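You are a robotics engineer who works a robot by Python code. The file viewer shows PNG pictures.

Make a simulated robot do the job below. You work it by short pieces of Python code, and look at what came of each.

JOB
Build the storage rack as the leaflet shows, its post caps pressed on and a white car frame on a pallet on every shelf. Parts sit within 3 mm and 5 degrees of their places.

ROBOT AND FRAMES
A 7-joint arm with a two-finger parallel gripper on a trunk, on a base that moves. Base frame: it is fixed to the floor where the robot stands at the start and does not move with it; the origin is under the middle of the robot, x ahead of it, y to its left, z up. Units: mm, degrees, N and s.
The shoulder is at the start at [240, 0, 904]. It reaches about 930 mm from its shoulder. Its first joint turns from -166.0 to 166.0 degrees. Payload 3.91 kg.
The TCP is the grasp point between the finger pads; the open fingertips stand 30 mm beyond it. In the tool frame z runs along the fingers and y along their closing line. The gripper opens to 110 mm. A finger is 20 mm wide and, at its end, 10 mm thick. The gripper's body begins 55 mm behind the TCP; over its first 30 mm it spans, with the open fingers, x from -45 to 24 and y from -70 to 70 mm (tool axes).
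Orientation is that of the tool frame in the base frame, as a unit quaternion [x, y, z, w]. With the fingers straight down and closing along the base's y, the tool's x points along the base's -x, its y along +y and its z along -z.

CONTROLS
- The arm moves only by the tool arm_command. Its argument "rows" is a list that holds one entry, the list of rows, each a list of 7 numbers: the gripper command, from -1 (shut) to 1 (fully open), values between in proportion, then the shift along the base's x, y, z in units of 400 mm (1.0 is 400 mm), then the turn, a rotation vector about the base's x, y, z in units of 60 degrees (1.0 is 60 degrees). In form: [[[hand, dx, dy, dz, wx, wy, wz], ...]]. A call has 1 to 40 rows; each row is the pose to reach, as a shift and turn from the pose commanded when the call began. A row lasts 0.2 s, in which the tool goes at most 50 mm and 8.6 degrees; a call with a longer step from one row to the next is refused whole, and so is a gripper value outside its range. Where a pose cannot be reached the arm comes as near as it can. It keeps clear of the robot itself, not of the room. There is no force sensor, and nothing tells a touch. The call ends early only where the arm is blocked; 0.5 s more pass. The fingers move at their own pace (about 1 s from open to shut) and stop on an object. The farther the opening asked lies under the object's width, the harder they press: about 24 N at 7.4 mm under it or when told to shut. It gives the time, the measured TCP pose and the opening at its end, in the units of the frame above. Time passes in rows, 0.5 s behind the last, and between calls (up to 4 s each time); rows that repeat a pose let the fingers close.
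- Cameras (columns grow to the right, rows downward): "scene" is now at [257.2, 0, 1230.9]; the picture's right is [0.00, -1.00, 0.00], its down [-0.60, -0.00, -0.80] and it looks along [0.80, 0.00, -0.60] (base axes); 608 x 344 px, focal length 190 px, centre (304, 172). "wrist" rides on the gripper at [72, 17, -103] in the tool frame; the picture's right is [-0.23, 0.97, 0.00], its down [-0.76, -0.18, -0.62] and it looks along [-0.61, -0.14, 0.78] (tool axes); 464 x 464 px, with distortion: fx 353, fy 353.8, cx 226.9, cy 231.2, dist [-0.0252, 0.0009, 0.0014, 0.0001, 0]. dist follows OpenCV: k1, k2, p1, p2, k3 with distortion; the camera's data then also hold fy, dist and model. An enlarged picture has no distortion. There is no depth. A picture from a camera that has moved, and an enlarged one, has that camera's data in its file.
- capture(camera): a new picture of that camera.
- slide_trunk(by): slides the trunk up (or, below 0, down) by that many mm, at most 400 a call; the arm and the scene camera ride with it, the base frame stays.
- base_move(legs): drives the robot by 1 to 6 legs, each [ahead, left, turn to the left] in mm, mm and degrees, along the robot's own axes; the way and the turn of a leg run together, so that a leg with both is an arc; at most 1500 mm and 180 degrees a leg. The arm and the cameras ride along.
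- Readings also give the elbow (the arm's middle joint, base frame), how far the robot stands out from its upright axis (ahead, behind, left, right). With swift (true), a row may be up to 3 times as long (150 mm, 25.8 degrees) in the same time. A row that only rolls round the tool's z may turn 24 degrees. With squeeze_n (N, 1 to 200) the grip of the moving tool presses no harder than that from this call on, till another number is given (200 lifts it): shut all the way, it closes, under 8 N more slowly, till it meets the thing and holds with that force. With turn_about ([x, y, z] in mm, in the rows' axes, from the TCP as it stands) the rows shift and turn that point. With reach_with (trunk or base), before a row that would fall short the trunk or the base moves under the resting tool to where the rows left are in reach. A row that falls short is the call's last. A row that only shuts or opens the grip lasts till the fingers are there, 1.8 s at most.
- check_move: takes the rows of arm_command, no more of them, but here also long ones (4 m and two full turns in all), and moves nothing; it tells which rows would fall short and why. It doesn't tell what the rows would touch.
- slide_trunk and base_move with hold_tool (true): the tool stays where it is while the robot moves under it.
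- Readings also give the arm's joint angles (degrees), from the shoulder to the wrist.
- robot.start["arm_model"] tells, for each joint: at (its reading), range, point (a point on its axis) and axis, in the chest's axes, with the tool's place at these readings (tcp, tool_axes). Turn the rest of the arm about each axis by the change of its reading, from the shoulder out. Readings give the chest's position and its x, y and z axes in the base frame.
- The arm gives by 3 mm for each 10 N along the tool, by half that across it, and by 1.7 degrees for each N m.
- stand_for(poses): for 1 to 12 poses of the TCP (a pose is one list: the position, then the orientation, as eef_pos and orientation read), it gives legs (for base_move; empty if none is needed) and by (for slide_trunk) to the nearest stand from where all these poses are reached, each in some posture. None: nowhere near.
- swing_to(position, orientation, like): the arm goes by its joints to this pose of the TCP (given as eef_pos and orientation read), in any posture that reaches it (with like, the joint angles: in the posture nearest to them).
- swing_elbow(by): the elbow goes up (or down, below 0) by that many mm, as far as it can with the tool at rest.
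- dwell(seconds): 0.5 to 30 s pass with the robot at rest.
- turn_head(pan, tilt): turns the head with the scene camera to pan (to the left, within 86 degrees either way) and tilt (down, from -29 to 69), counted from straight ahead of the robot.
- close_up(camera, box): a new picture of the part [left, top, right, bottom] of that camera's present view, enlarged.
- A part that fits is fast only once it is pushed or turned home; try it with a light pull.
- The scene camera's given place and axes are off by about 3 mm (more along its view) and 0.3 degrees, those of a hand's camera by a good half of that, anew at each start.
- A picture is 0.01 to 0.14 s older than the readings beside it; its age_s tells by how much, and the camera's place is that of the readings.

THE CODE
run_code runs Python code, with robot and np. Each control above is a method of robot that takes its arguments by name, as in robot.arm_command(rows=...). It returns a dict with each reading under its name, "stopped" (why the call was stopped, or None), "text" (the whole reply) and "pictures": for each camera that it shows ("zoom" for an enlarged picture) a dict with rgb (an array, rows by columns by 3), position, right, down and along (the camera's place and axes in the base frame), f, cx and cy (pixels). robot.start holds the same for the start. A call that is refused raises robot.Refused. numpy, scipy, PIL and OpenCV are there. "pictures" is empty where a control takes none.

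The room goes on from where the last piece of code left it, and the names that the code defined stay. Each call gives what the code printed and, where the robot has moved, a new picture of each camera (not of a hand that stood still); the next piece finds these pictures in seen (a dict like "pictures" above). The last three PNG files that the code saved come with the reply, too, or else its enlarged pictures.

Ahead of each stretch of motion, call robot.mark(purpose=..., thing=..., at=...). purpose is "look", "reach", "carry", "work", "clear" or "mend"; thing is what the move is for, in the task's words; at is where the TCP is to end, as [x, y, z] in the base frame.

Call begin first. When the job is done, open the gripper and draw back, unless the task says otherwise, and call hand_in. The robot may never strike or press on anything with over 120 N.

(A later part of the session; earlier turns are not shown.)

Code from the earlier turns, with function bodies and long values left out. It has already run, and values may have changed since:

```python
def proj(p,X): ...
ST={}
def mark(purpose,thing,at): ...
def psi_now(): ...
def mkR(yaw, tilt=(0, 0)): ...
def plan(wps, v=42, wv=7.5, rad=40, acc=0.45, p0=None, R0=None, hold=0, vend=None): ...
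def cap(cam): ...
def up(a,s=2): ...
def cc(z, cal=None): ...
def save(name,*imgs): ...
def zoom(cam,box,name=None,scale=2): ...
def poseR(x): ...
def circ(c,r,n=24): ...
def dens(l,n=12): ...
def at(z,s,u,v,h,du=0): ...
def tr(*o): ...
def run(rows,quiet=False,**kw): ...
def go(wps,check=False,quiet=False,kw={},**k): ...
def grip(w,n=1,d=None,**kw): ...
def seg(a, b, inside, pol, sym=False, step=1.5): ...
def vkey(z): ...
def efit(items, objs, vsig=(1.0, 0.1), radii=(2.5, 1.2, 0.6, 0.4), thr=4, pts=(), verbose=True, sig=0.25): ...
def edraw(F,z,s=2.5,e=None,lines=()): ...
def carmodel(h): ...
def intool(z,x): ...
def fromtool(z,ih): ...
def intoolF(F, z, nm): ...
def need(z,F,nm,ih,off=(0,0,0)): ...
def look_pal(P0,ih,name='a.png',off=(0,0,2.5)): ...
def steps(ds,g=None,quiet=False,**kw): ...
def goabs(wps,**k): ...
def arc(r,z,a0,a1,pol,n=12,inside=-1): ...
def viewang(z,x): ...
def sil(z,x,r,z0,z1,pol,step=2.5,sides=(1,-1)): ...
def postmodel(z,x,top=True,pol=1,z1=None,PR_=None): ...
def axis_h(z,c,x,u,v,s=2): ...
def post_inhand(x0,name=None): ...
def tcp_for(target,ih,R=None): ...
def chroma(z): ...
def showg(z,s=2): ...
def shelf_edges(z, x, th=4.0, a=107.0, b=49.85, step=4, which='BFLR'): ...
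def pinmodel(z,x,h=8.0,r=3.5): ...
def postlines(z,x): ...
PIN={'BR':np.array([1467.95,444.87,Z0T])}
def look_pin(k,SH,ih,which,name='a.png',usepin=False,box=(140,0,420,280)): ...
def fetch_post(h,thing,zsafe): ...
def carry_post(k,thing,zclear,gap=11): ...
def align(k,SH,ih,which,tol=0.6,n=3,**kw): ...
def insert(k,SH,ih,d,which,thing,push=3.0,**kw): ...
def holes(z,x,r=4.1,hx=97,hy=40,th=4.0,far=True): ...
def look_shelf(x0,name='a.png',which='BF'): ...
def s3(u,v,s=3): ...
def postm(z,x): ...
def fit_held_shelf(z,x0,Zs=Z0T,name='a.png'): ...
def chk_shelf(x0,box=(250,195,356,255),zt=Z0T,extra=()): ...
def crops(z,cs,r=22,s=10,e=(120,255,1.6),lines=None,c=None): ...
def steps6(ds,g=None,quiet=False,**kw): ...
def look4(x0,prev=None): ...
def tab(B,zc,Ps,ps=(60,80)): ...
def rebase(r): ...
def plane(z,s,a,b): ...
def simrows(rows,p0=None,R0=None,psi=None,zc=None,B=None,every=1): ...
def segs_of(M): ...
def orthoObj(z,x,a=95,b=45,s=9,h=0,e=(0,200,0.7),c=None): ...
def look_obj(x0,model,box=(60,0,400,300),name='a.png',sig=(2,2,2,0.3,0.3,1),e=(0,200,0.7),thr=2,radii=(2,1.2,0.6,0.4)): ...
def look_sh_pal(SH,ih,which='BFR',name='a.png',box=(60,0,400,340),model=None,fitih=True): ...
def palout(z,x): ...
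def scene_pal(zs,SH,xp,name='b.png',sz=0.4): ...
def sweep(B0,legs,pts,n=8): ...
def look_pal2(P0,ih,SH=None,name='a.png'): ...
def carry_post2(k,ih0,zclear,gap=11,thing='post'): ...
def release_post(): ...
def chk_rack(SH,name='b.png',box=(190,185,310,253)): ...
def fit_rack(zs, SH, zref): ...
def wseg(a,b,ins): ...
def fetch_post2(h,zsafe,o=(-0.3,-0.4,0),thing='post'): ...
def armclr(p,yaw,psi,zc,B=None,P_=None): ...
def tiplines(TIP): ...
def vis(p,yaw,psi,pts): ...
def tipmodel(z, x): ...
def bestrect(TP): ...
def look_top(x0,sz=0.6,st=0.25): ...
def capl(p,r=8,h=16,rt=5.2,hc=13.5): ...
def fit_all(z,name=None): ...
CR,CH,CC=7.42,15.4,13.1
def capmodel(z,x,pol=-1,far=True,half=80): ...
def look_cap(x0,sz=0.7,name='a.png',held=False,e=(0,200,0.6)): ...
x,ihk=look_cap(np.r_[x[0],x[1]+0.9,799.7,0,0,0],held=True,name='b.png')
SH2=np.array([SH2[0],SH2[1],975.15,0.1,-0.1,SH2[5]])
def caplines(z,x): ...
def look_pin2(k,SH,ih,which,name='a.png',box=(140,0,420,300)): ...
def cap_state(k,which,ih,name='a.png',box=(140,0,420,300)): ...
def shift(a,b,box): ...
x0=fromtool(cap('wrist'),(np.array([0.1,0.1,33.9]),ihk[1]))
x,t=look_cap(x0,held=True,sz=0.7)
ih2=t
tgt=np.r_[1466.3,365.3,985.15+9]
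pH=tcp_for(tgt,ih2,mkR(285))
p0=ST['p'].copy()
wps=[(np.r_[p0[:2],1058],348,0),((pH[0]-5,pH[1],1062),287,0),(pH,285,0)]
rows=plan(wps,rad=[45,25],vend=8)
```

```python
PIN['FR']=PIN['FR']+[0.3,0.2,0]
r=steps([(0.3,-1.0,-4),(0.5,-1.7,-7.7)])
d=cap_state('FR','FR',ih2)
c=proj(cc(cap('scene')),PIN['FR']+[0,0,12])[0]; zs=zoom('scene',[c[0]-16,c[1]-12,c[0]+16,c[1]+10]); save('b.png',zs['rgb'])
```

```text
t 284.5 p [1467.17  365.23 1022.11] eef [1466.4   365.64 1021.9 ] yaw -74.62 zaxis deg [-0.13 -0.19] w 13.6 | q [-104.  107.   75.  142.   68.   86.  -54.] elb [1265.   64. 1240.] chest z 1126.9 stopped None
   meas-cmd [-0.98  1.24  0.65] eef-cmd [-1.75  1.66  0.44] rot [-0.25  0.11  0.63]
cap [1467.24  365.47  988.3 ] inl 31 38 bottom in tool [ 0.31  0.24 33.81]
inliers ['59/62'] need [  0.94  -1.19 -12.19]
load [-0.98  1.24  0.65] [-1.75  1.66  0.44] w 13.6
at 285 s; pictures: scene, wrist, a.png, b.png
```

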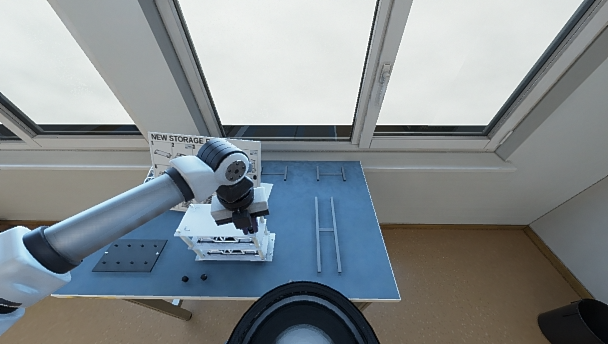

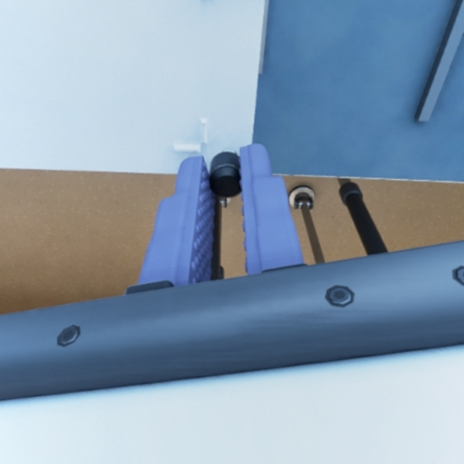

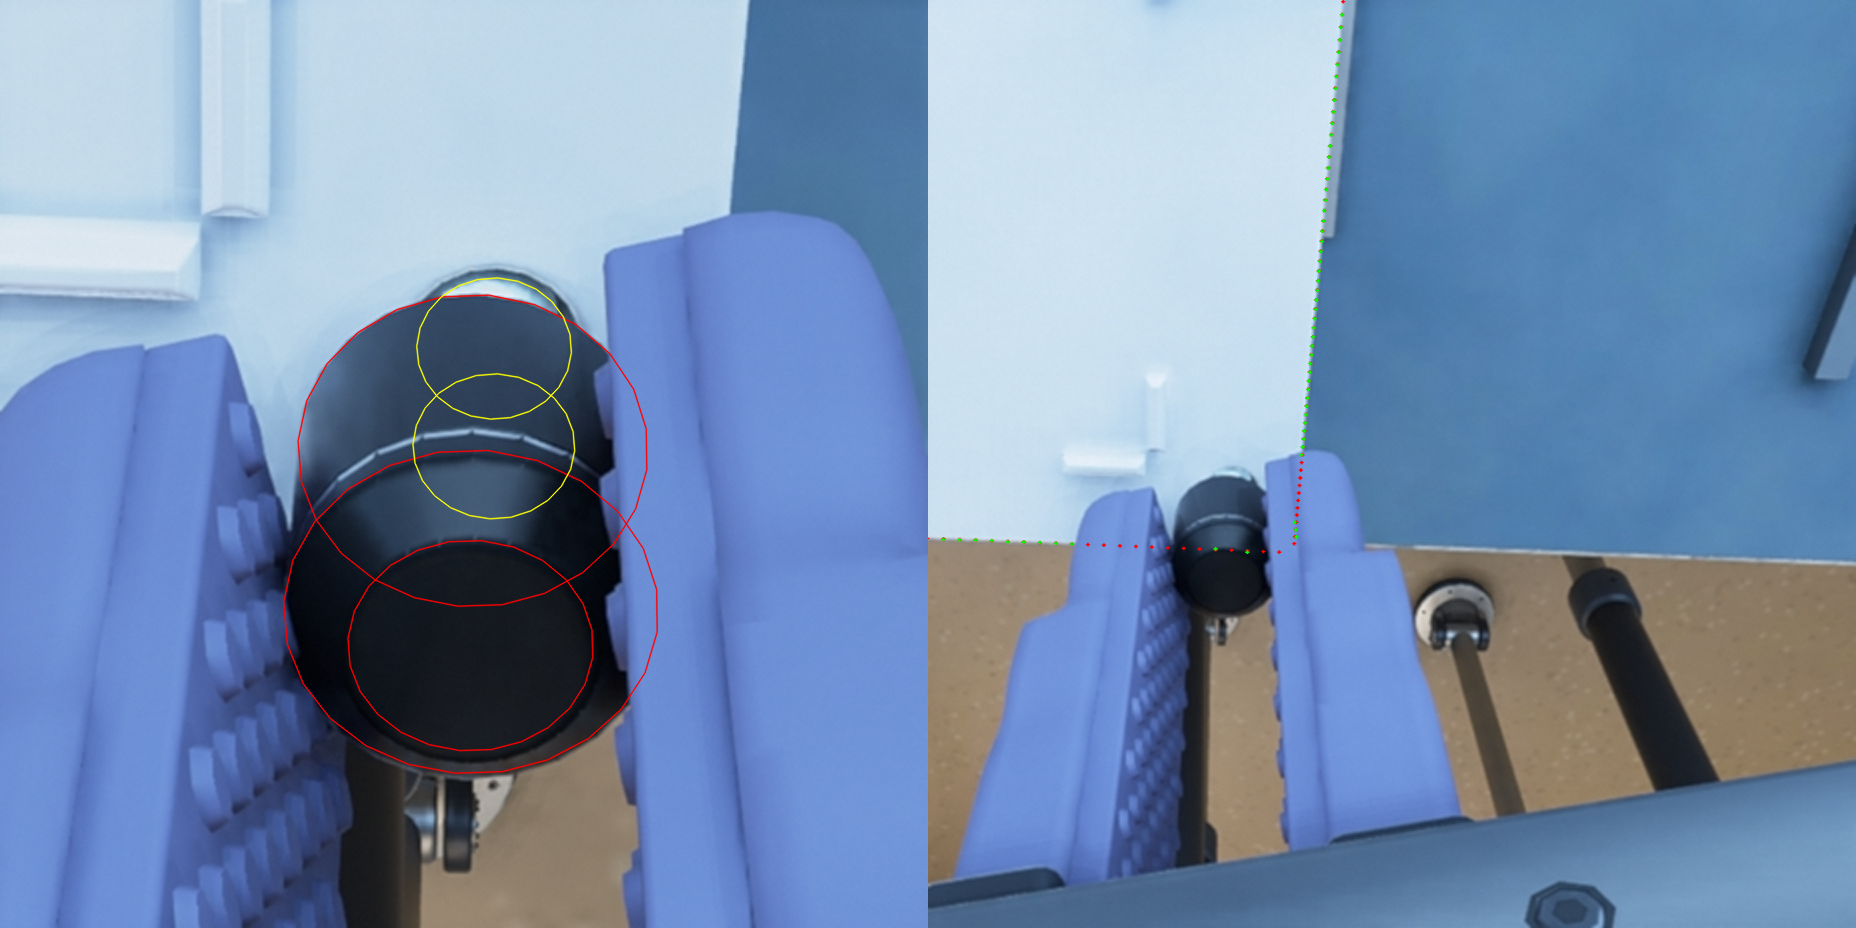

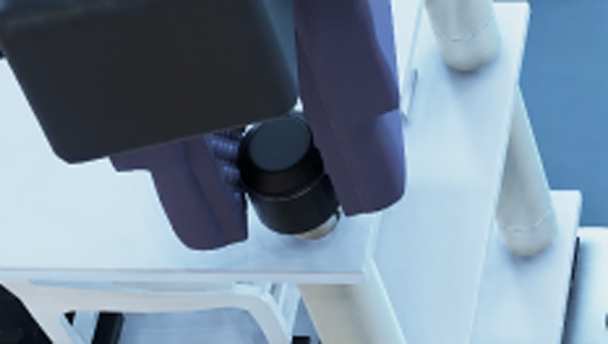

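```python
def cap_tri(k,which,ih,sbox,swhich='BFLR',name='a.png',half=60,SH=None):
    SH=SH2 if SH is None else SH
    w0=cap('wrist'); x0=fromtool(w0,ih); x0[3:]=0
    c=proj(cc(w0),x0[:3]+[0,0,8])[0]; zc_=zoom('wrist',[c[0]-45,c[1]-45,c[0]+45,c[1]+45]); a,_=viewang(zc_,x0)
    mw=arc(CR,0,a-55,a+55,-1,22)+arc(CR,CC,a+135,a+225,-1,16)
    zw=zoom('wrist',(140,0,420,300)); zs=zoom('scene',sbox)
    c=proj(cc(cap('scene')),x0[:3]+[0,0,5])[0]; zs2=zoom('scene',[c[0]-16,c[1]-10,c[0]+16,c[1]+10]); a2,_=viewang(zs2,x0)
    # the scene view is first tied to the shelf
    F=efit([(zc_,'c',mw),(zw,'sh',shelf_edges(zw,SH,which=which,step=2.5)),(zs,'sh',shelf_edges(zs,SH,which=swhich,step=2.5)),(zs2,'c',arc(CR,0,a2-half,a2+half,-1,30))],
           {'c':(x0,[2,2,2,0.01,0.01,0.001]),'sh':(SH,[0.01]*6)},vsig=(1.5,0.12),radii=(3,1.5,0.8,0.4),thr=2,verbose=False)
    print('tri need',PIN[k]-F['c'][:3],[f'{(abs(e)<0.25).sum()}/{len(e)}' for e in F['_er']])
    if name: save(name,edraw(F,zs2,2))
    return PIN[k]-F['c'][:3],F
d3,F=cap_tri('FR','FR',ih2,[172,192,280,262],swhich='FL')
```

```text
tri need [ 0.61  0.73 -8.98] ['33/34', '58/60', '154/161', '26/26']
at 285 s; pictures: a.png
```

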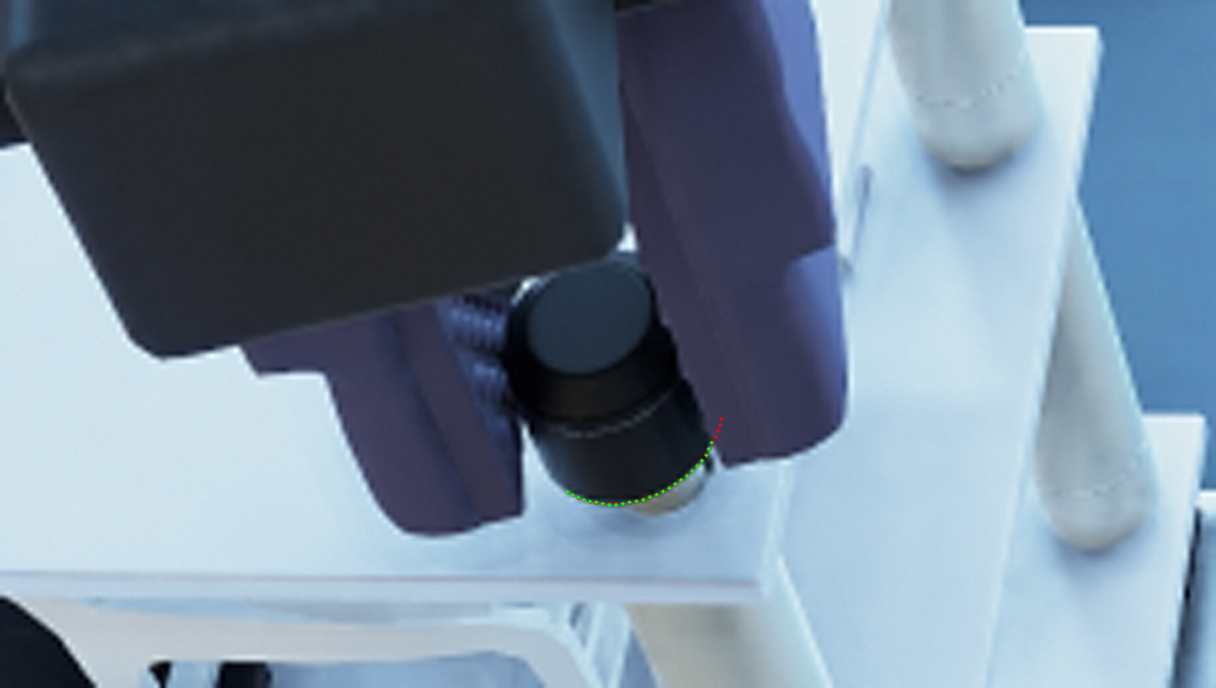

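```python
zs=F['_items'][2][0]; save('a.png',edraw(F,zs,3)); print(F['_cam'](zs)['position']-cc(zs)['position'], F['_cam'](F['_items'][1][0])['position']-cc(F['_items'][1][0])['position'],F['c'])
z2=F['_items'][3][0]
def dl(z,c,lines,s=2,col=(255,0,0),img=None):
    from PIL import Image,ImageDraw
    im=Image.fromarray(z['rgb']).resize((z['rgb'].shape[1]*s,z['rgb'].shape[0]*s),Image.BICUBIC) if img is None else Image.fromarray(img)
    D=ImageDraw.Draw(im)
    for L in lines:
        uv=(proj(c,np.array(L,float))+0.5)*s-0.5; D.line([tuple(p) for p in uv],fill=col)
    return np.array(im)
c=F['_cam'](z2)
P_=lambda x,y,h:poseR(SH2)@[x,y,h]+SH2[:3]
save('b.png',dl(z2,c,[[P_(0,-49.85,0),P_(107,-49.85,0),P_(107,49.85,0)],[P_(0,-49.85,-4),P_(107,-49.85,-4),P_(107,49.85,-4)],circ(PIN['FR'],3.5)]))
```

```text
[-1.07  0.74 -1.52] [-0.89 -0.32 -4.07] [1466.35  365.12  984.13    0.      0.     -0.  ]
at 285 s; pictures: a.png, b.png
```

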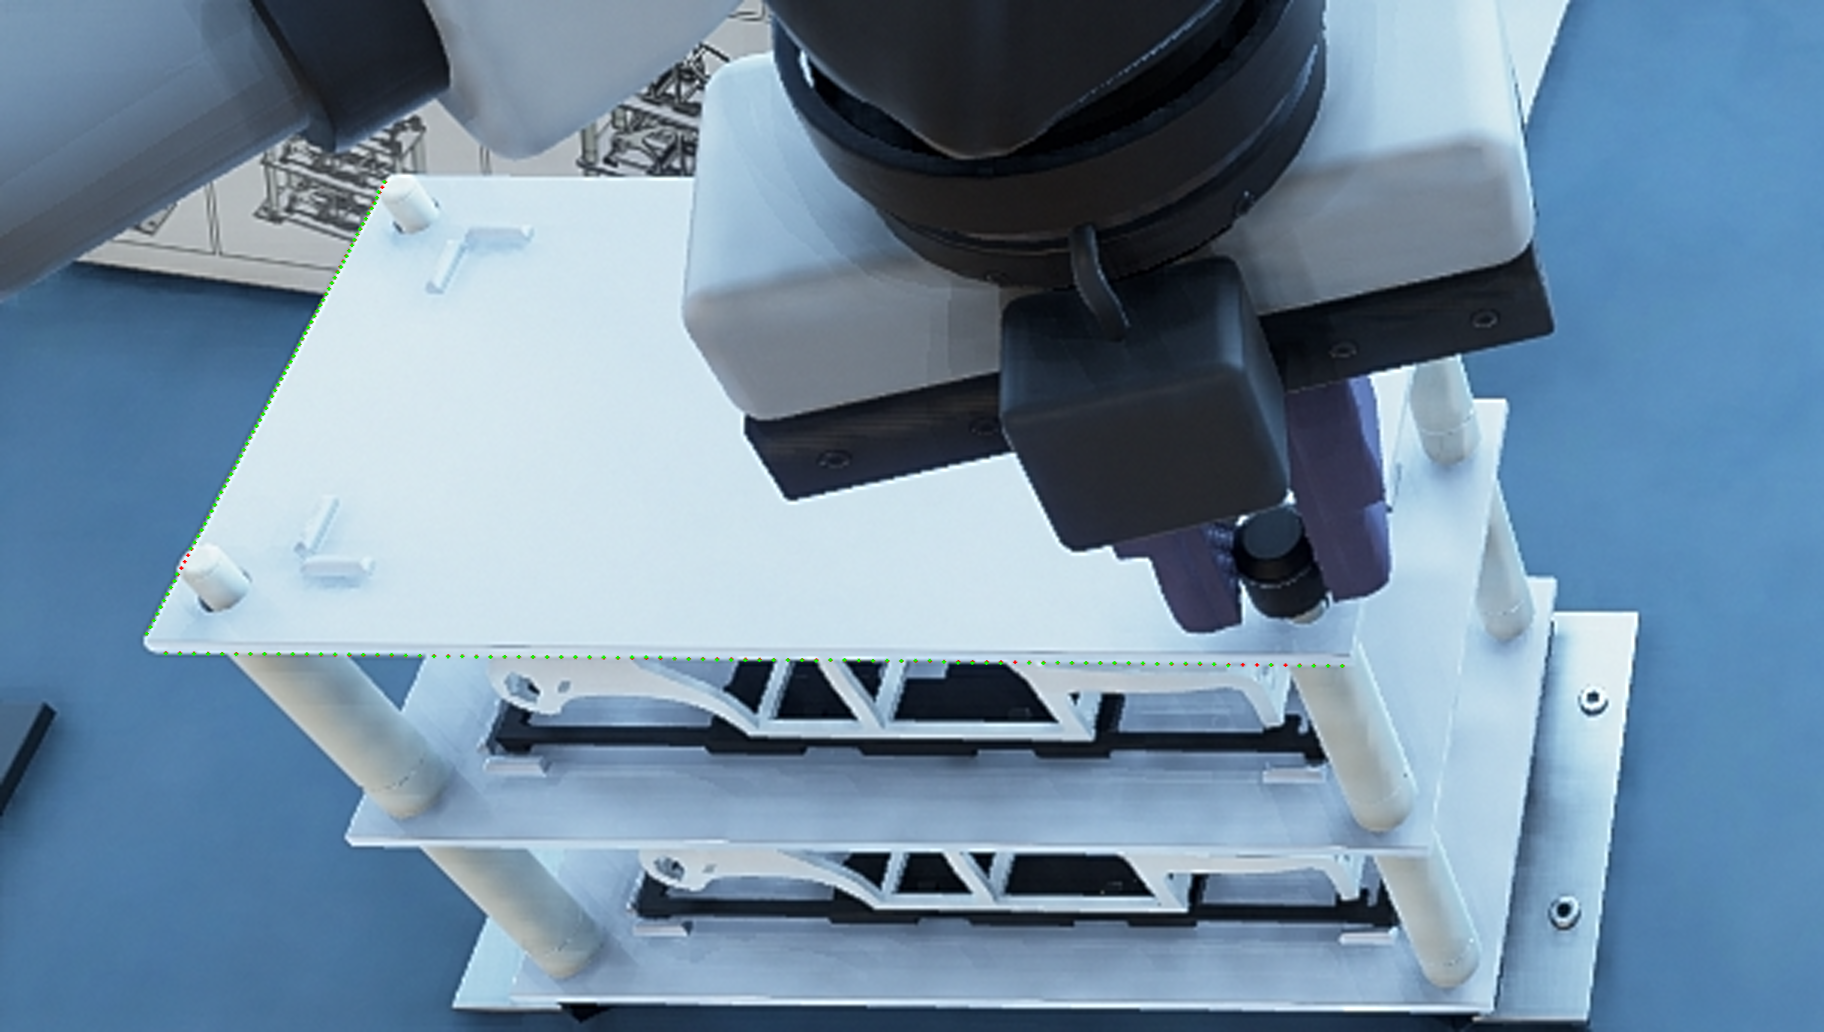

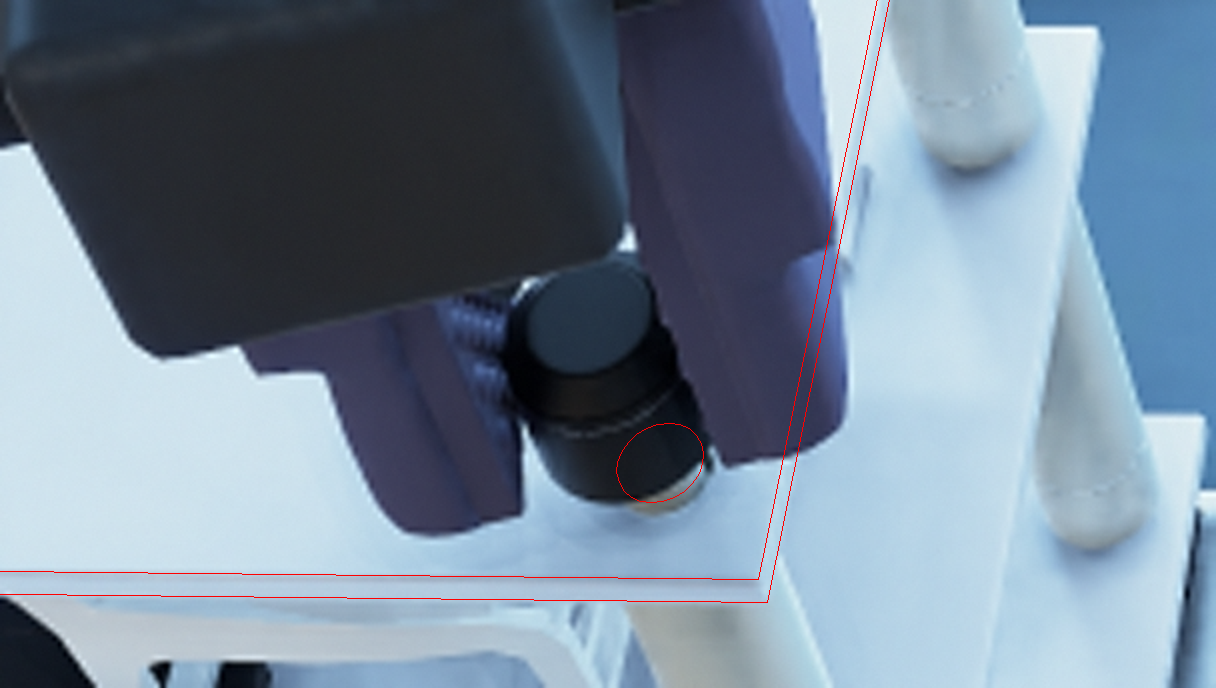

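```python
mark('work','post cap',(1467.5,365,1011))
r=steps([(0.9,-0.2,-0.3),(0.9,-0.2,-4),(0.9,-0.2,-9),(0.9,-0.2,-13)])
d=cap_state('FR','FR',ih2)
d3,F=cap_tri('FR','FR',ih2,[172,192,280,262],swhich='FL',name='b.png')
```

```text
t 285.7 p [1467.15  363.88 1013.26] eef [1468.22  363.13 1012.9 ] yaw -74.66 zaxis deg [-0.31 -0.01] w 13.6 | q [-103.  106.   77.  143.   70.   85.  -55.] elb [1266.   68. 1238.] chest z 1127.2 stopped None
   meas-cmd [-1.9   0.09  4.81] eef-cmd [-0.83 -0.66  4.44] rot [-0.07  0.28  0.59]
cap [1467.12  364.23  979.46] inl 33 38 bottom in tool [ 0.32  0.23 33.81]
inliers ['53/56'] need [-0.43 -0.37 -3.18]
load [-1.9   0.09  4.81] [-0.83 -0.66  4.44] w 13.6
tri need [-0.75  1.3  -0.54] ['34/35', '51/54', '143/148', '26/27']
at 286 s; pictures: scene, wrist, a.png, b.png
```

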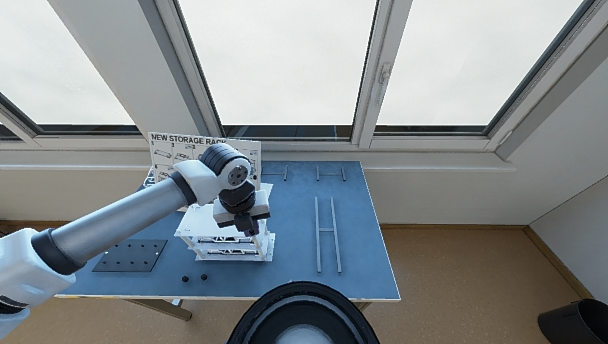

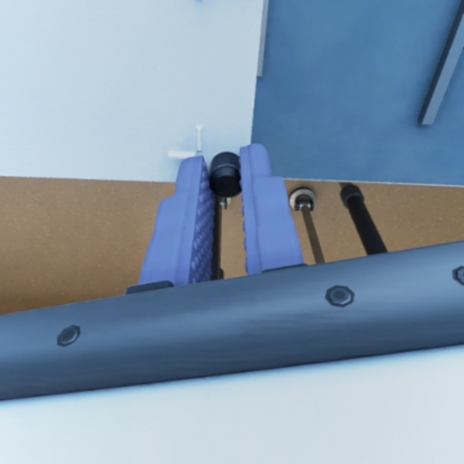

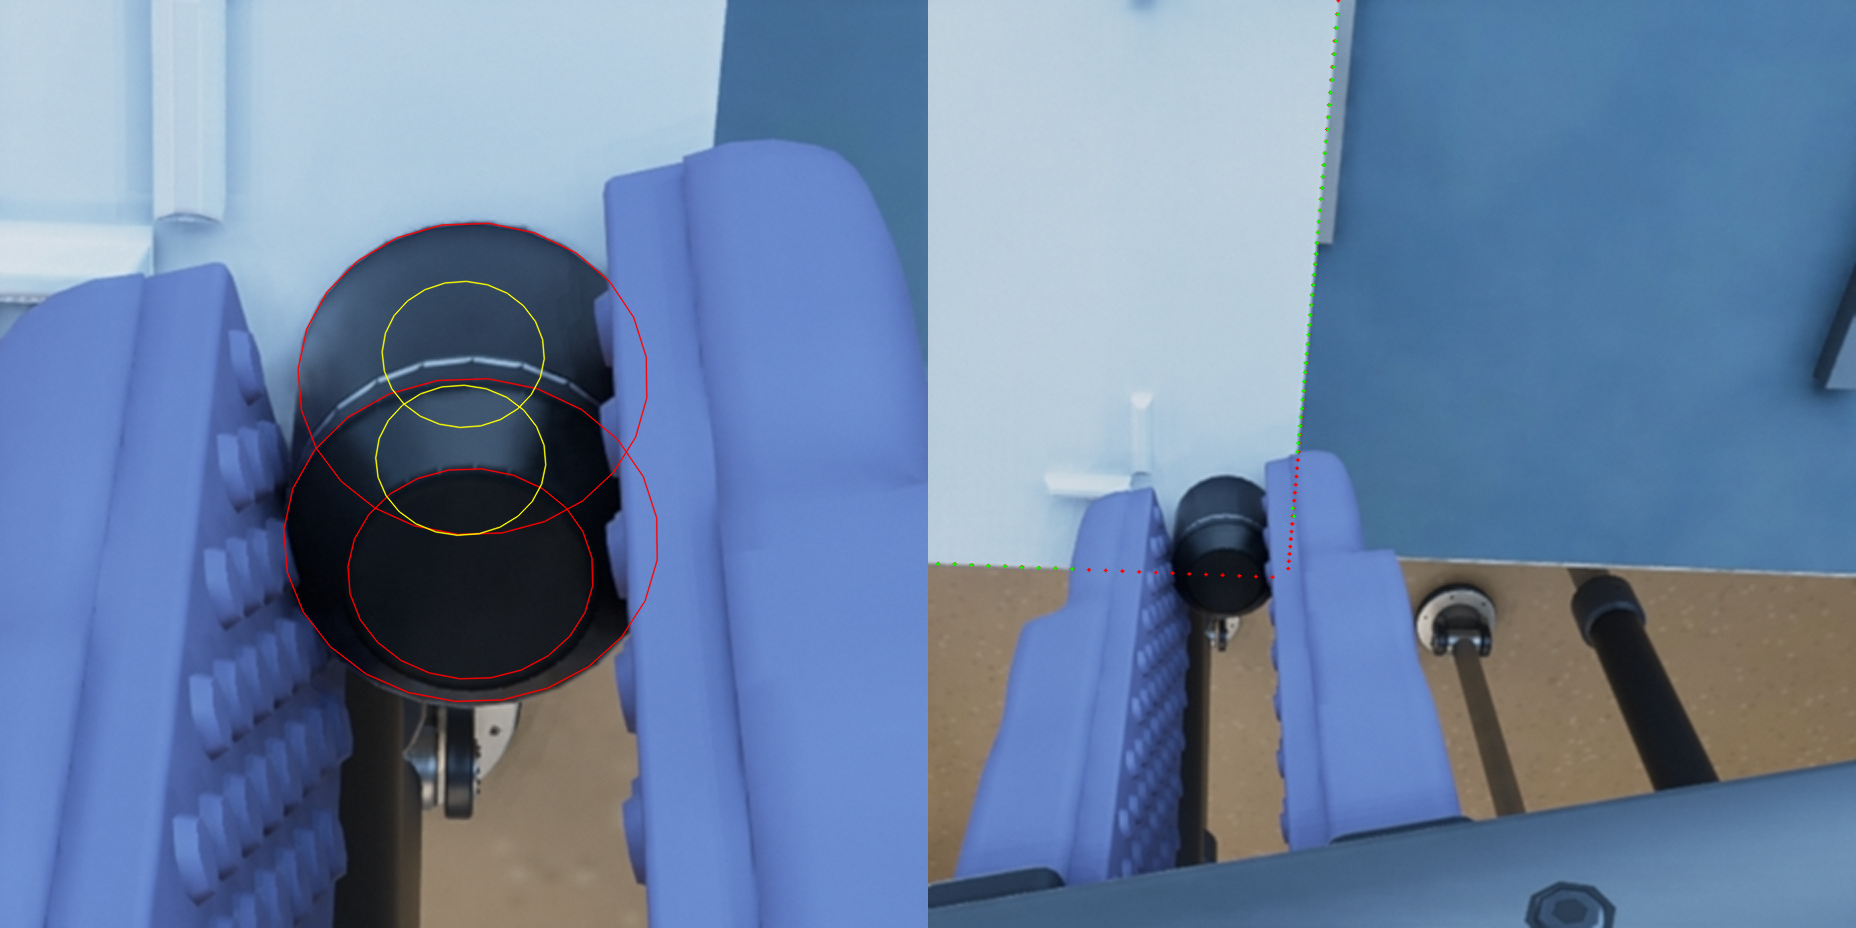

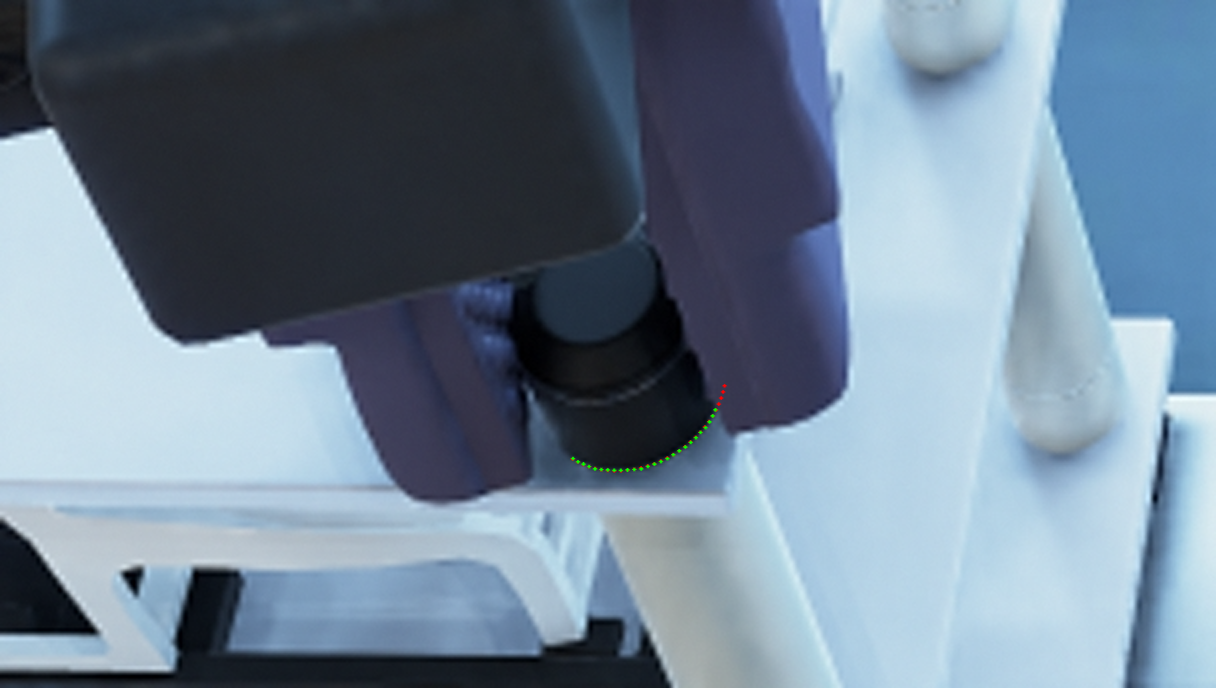

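```python
r=steps([(-0.2,0.2,-2.5),(-0.3,0.4,-4.5),(-0.3,0.4,-4.5)])
d=cap_state('FR','FR',ih2)
d3,F=cap_tri('FR','FR',ih2,[172,192,280,262],swhich='FL',name='b.png')
zA=zoom('wrist',(140,0,420,300))
```

```text
t 286.4 p [1468.88  364.33 1010.75] eef [1467.45  364.54 1011.6 ] yaw -74.62 zaxis deg [-0.25  0.07] w 14.7 | q [-103.  106.   77.  143.   70.   85.  -55.] elb [1266.   68. 1238.] chest z 1127.6 stopped None
   meas-cmd [0.13 0.14 6.79] eef-cmd [-1.3   0.35  7.64] rot [0.02 0.22 0.63]
cap [1468.9   364.15  976.94] inl 29 38 bottom in tool [-0.26  0.1  33.8 ]
inliers ['51/56'] need [-0.47  0.09 -1.1 ]
load [0.13 0.14 6.79] [-1.3   0.35  7.64] w 14.7
tri need [-0.6   2.25  1.71] ['24/36', '51/54', '144/153', '13/18']
at 286 s; pictures: scene, wrist, a.png, b.png
```

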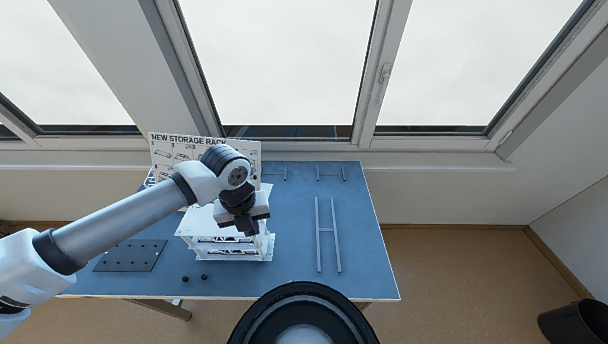

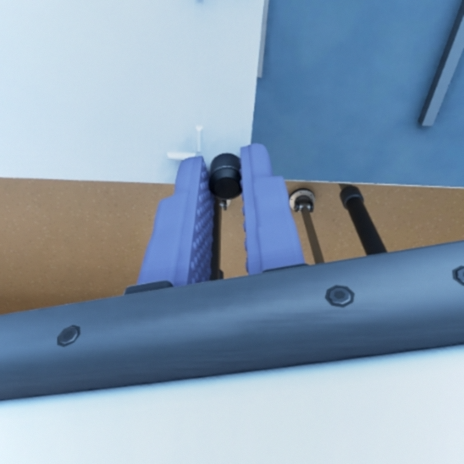

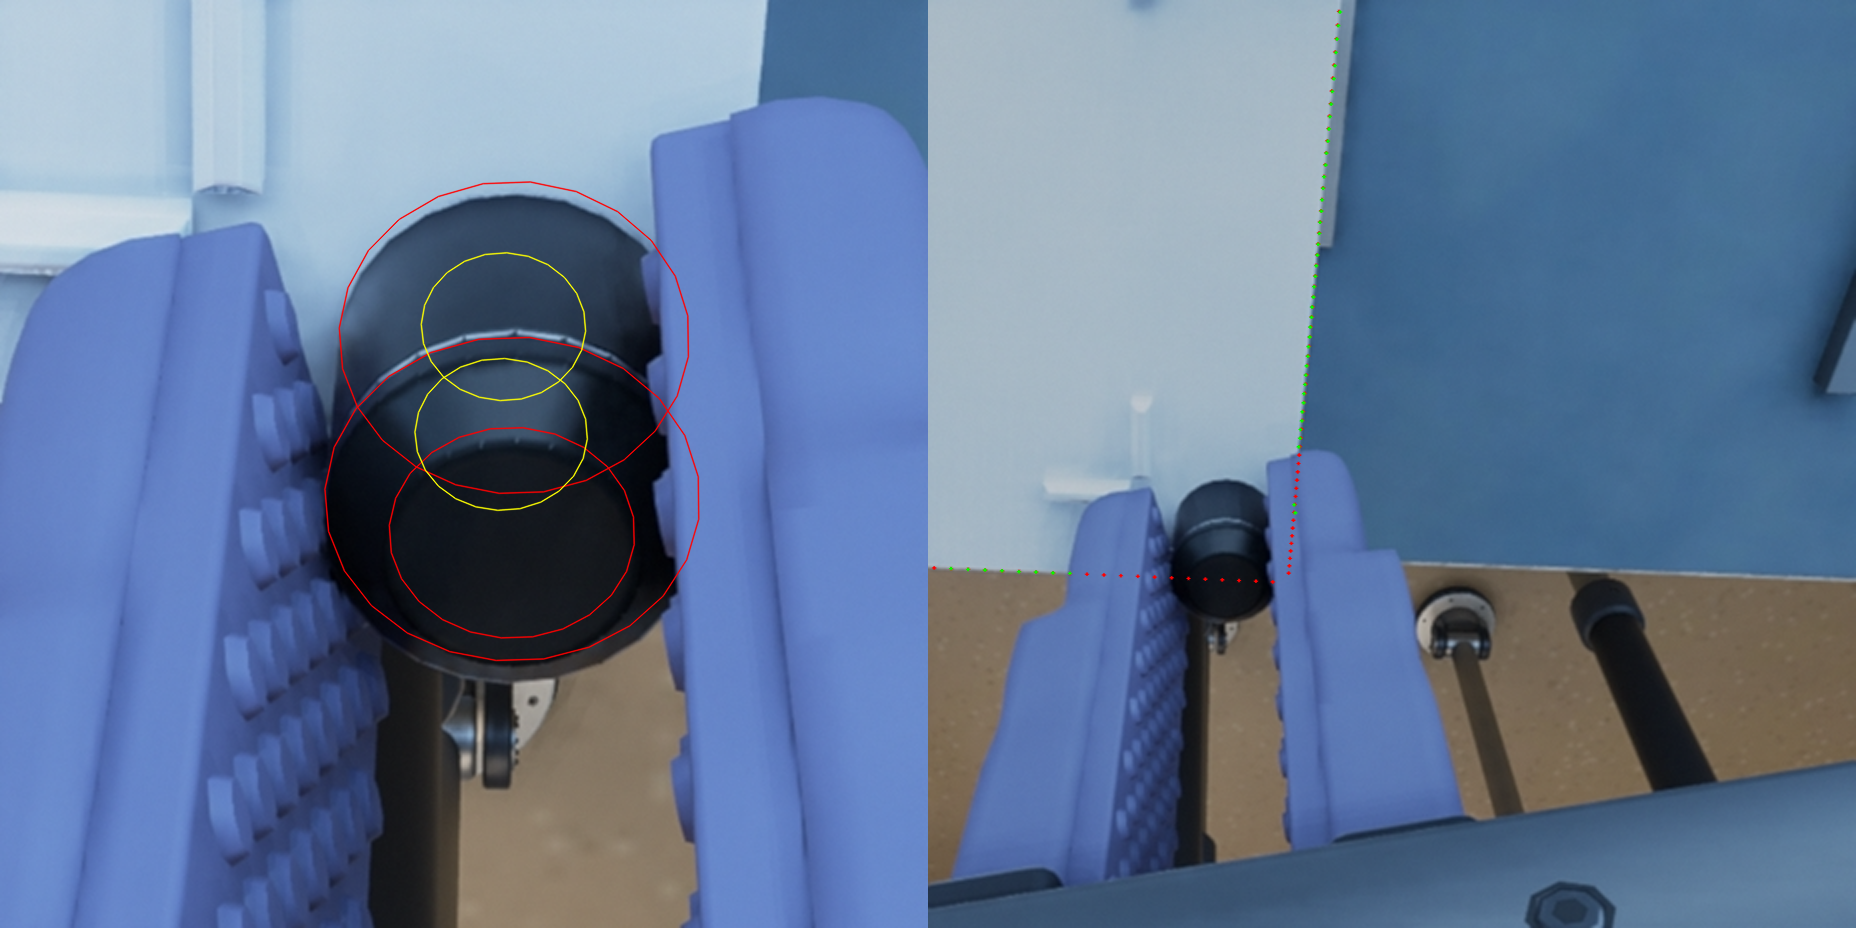

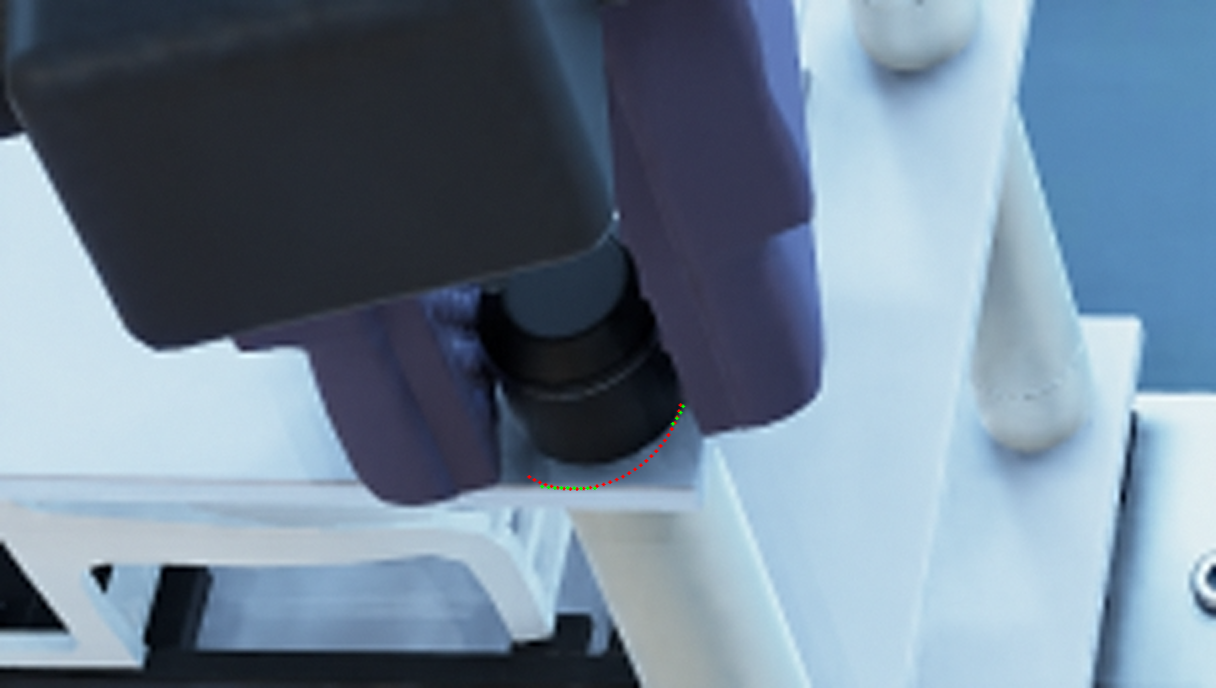

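```python
r=steps([(-0.5,0,5),(-0.7,0,9.4),(-0.7,0,9.4)])
zB=zoom('wrist',(140,0,420,300))
def cmp(zA,zB,boxes):
    for nm,b in boxes.items():
        try: print(nm,shift(zA,zB,[int(v*zA['rgb'].shape[0]/928) for v in b]))
        except Exception as e: print(nm,'?')
    nrm=lambda z:(z['rgb'].astype(float)-z['rgb'].mean())/z['rgb'].std()*50
    save('a.png',up(np.clip(128+3*(nrm(zB)-nrm(zA)),0,255).astype(np.uint8),2),up(zB['rgb'],2))
cmp(zA,zB,dict(locator=(100,380,225,486),cap=(255,470,335,620),H=(870,300,926,410),table=(500,540,900,600)))
```

```text
t 287.2 p [1467.34  365.21 1014.11] eef [1467.96  364.86 1014.2 ] yaw -74.63 zaxis deg [-0.19 -0.05] w 14.1 | q [-104.  107.   76.  143.   69.   85.  -55.] elb [1268.   63. 1242.] chest z 1127.2 stopped None
   meas-cmd [-0.71  1.02  0.75] eef-cmd [-0.09  0.67  0.84] rot [-0.1   0.17  0.62]
locator ?
cap (array([-0.08,  0.33], dtype=float32), 0.996)
H (array([-1.11, -3.21], dtype=float32), 0.989)
table (array([ 0.11, -3.2 ], dtype=float32), 0.947)
at 287 s; pictures: scene, wrist, a.png
```

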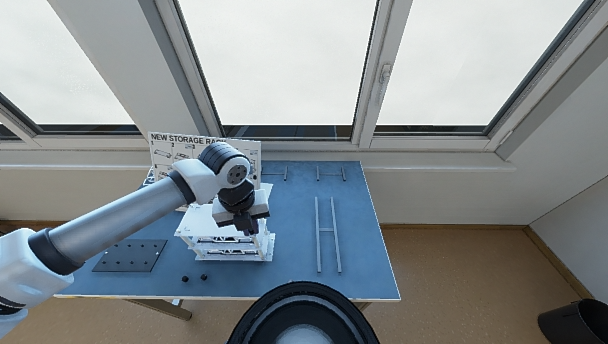

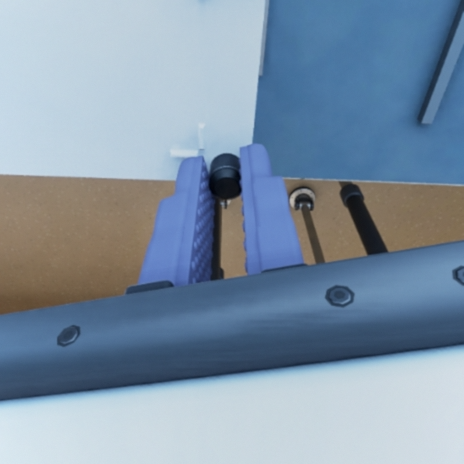

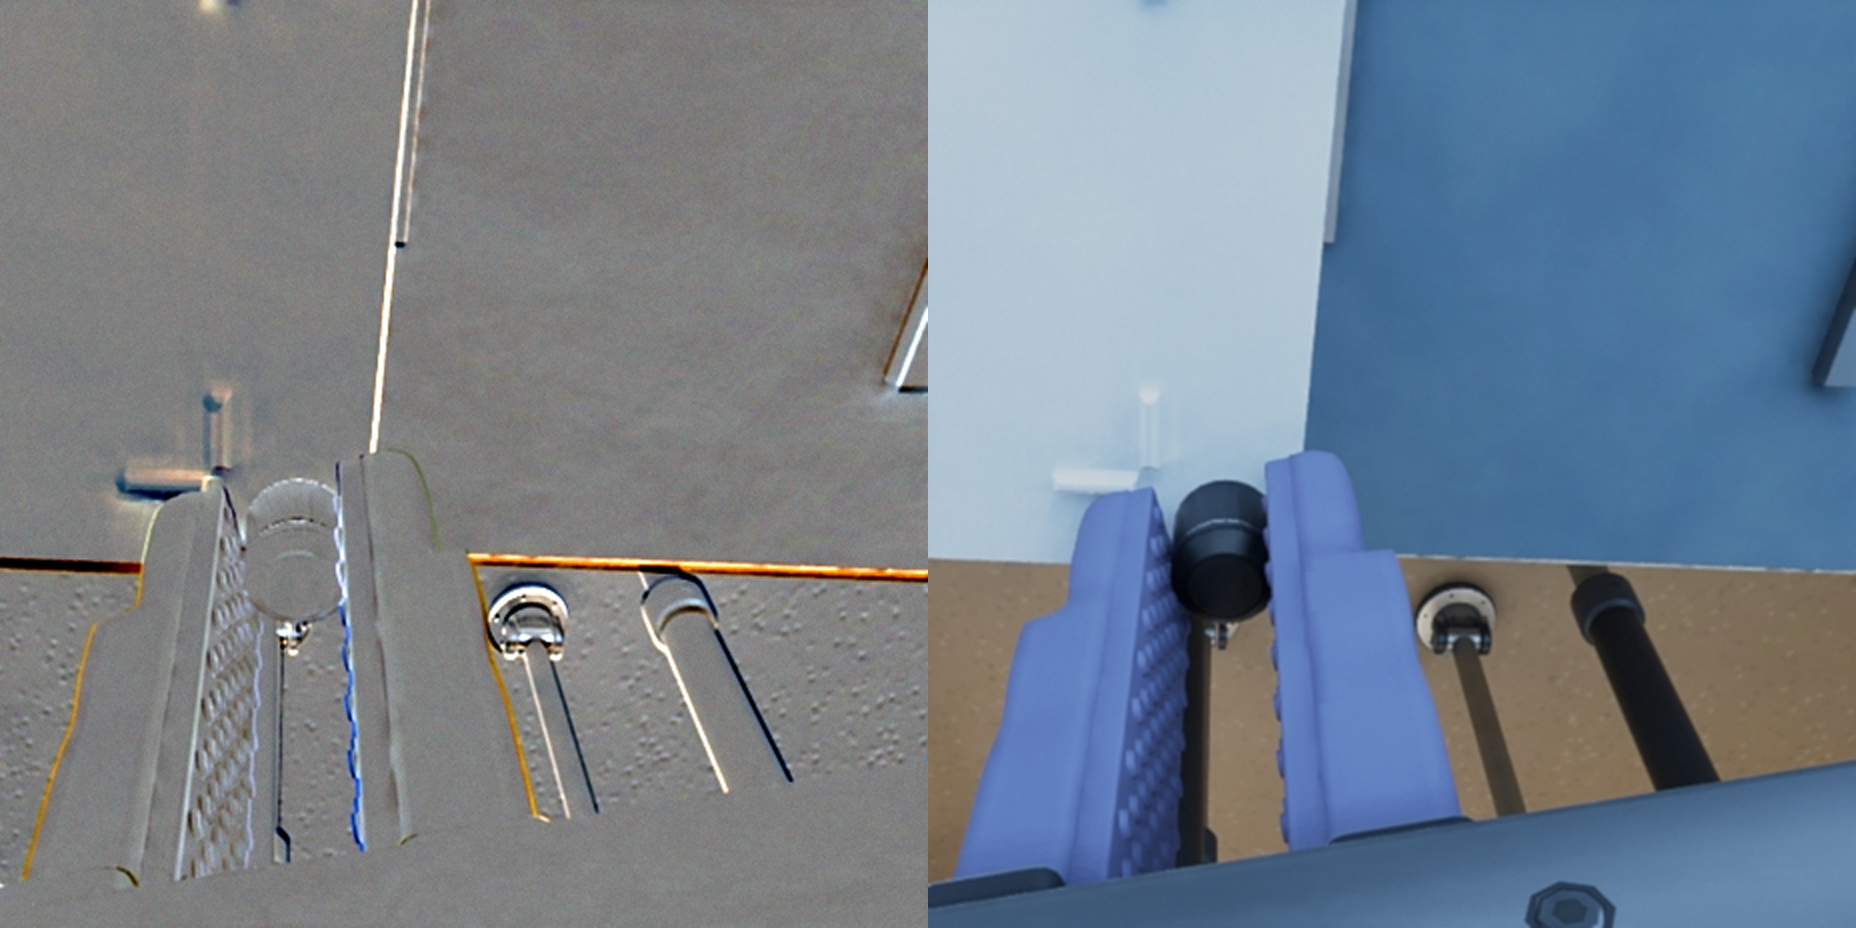

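```python
zs=zoom('scene',[228,215,284,262]); save('a.png',up(zs['rgb'],3))
d=cap_state('FR','FR',(np.array([0.32,0.2,32.6]),ih2[1]),name='b.png')
d3,F=cap_tri('FR','FR',(np.array([0.32,0.2,32.6]),ih2[1]),[172,192,280,262],swhich='FL',name='c.png')
```

```text
cap [1467.38  365.45  981.51] inl 33 38 bottom in tool [ 0.21  0.22 32.6 ]
inliers ['54/55'] need [ 0.46 -0.33 -5.91]
load [-0.71  1.02  0.75] [-0.09  0.67  0.84] w 14.1
tri need [ 0.11  1.28 -3.46] ['33/33', '54/55', '148/159', '26/26']
at 287 s; pictures: a.png, b.png, c.png
```

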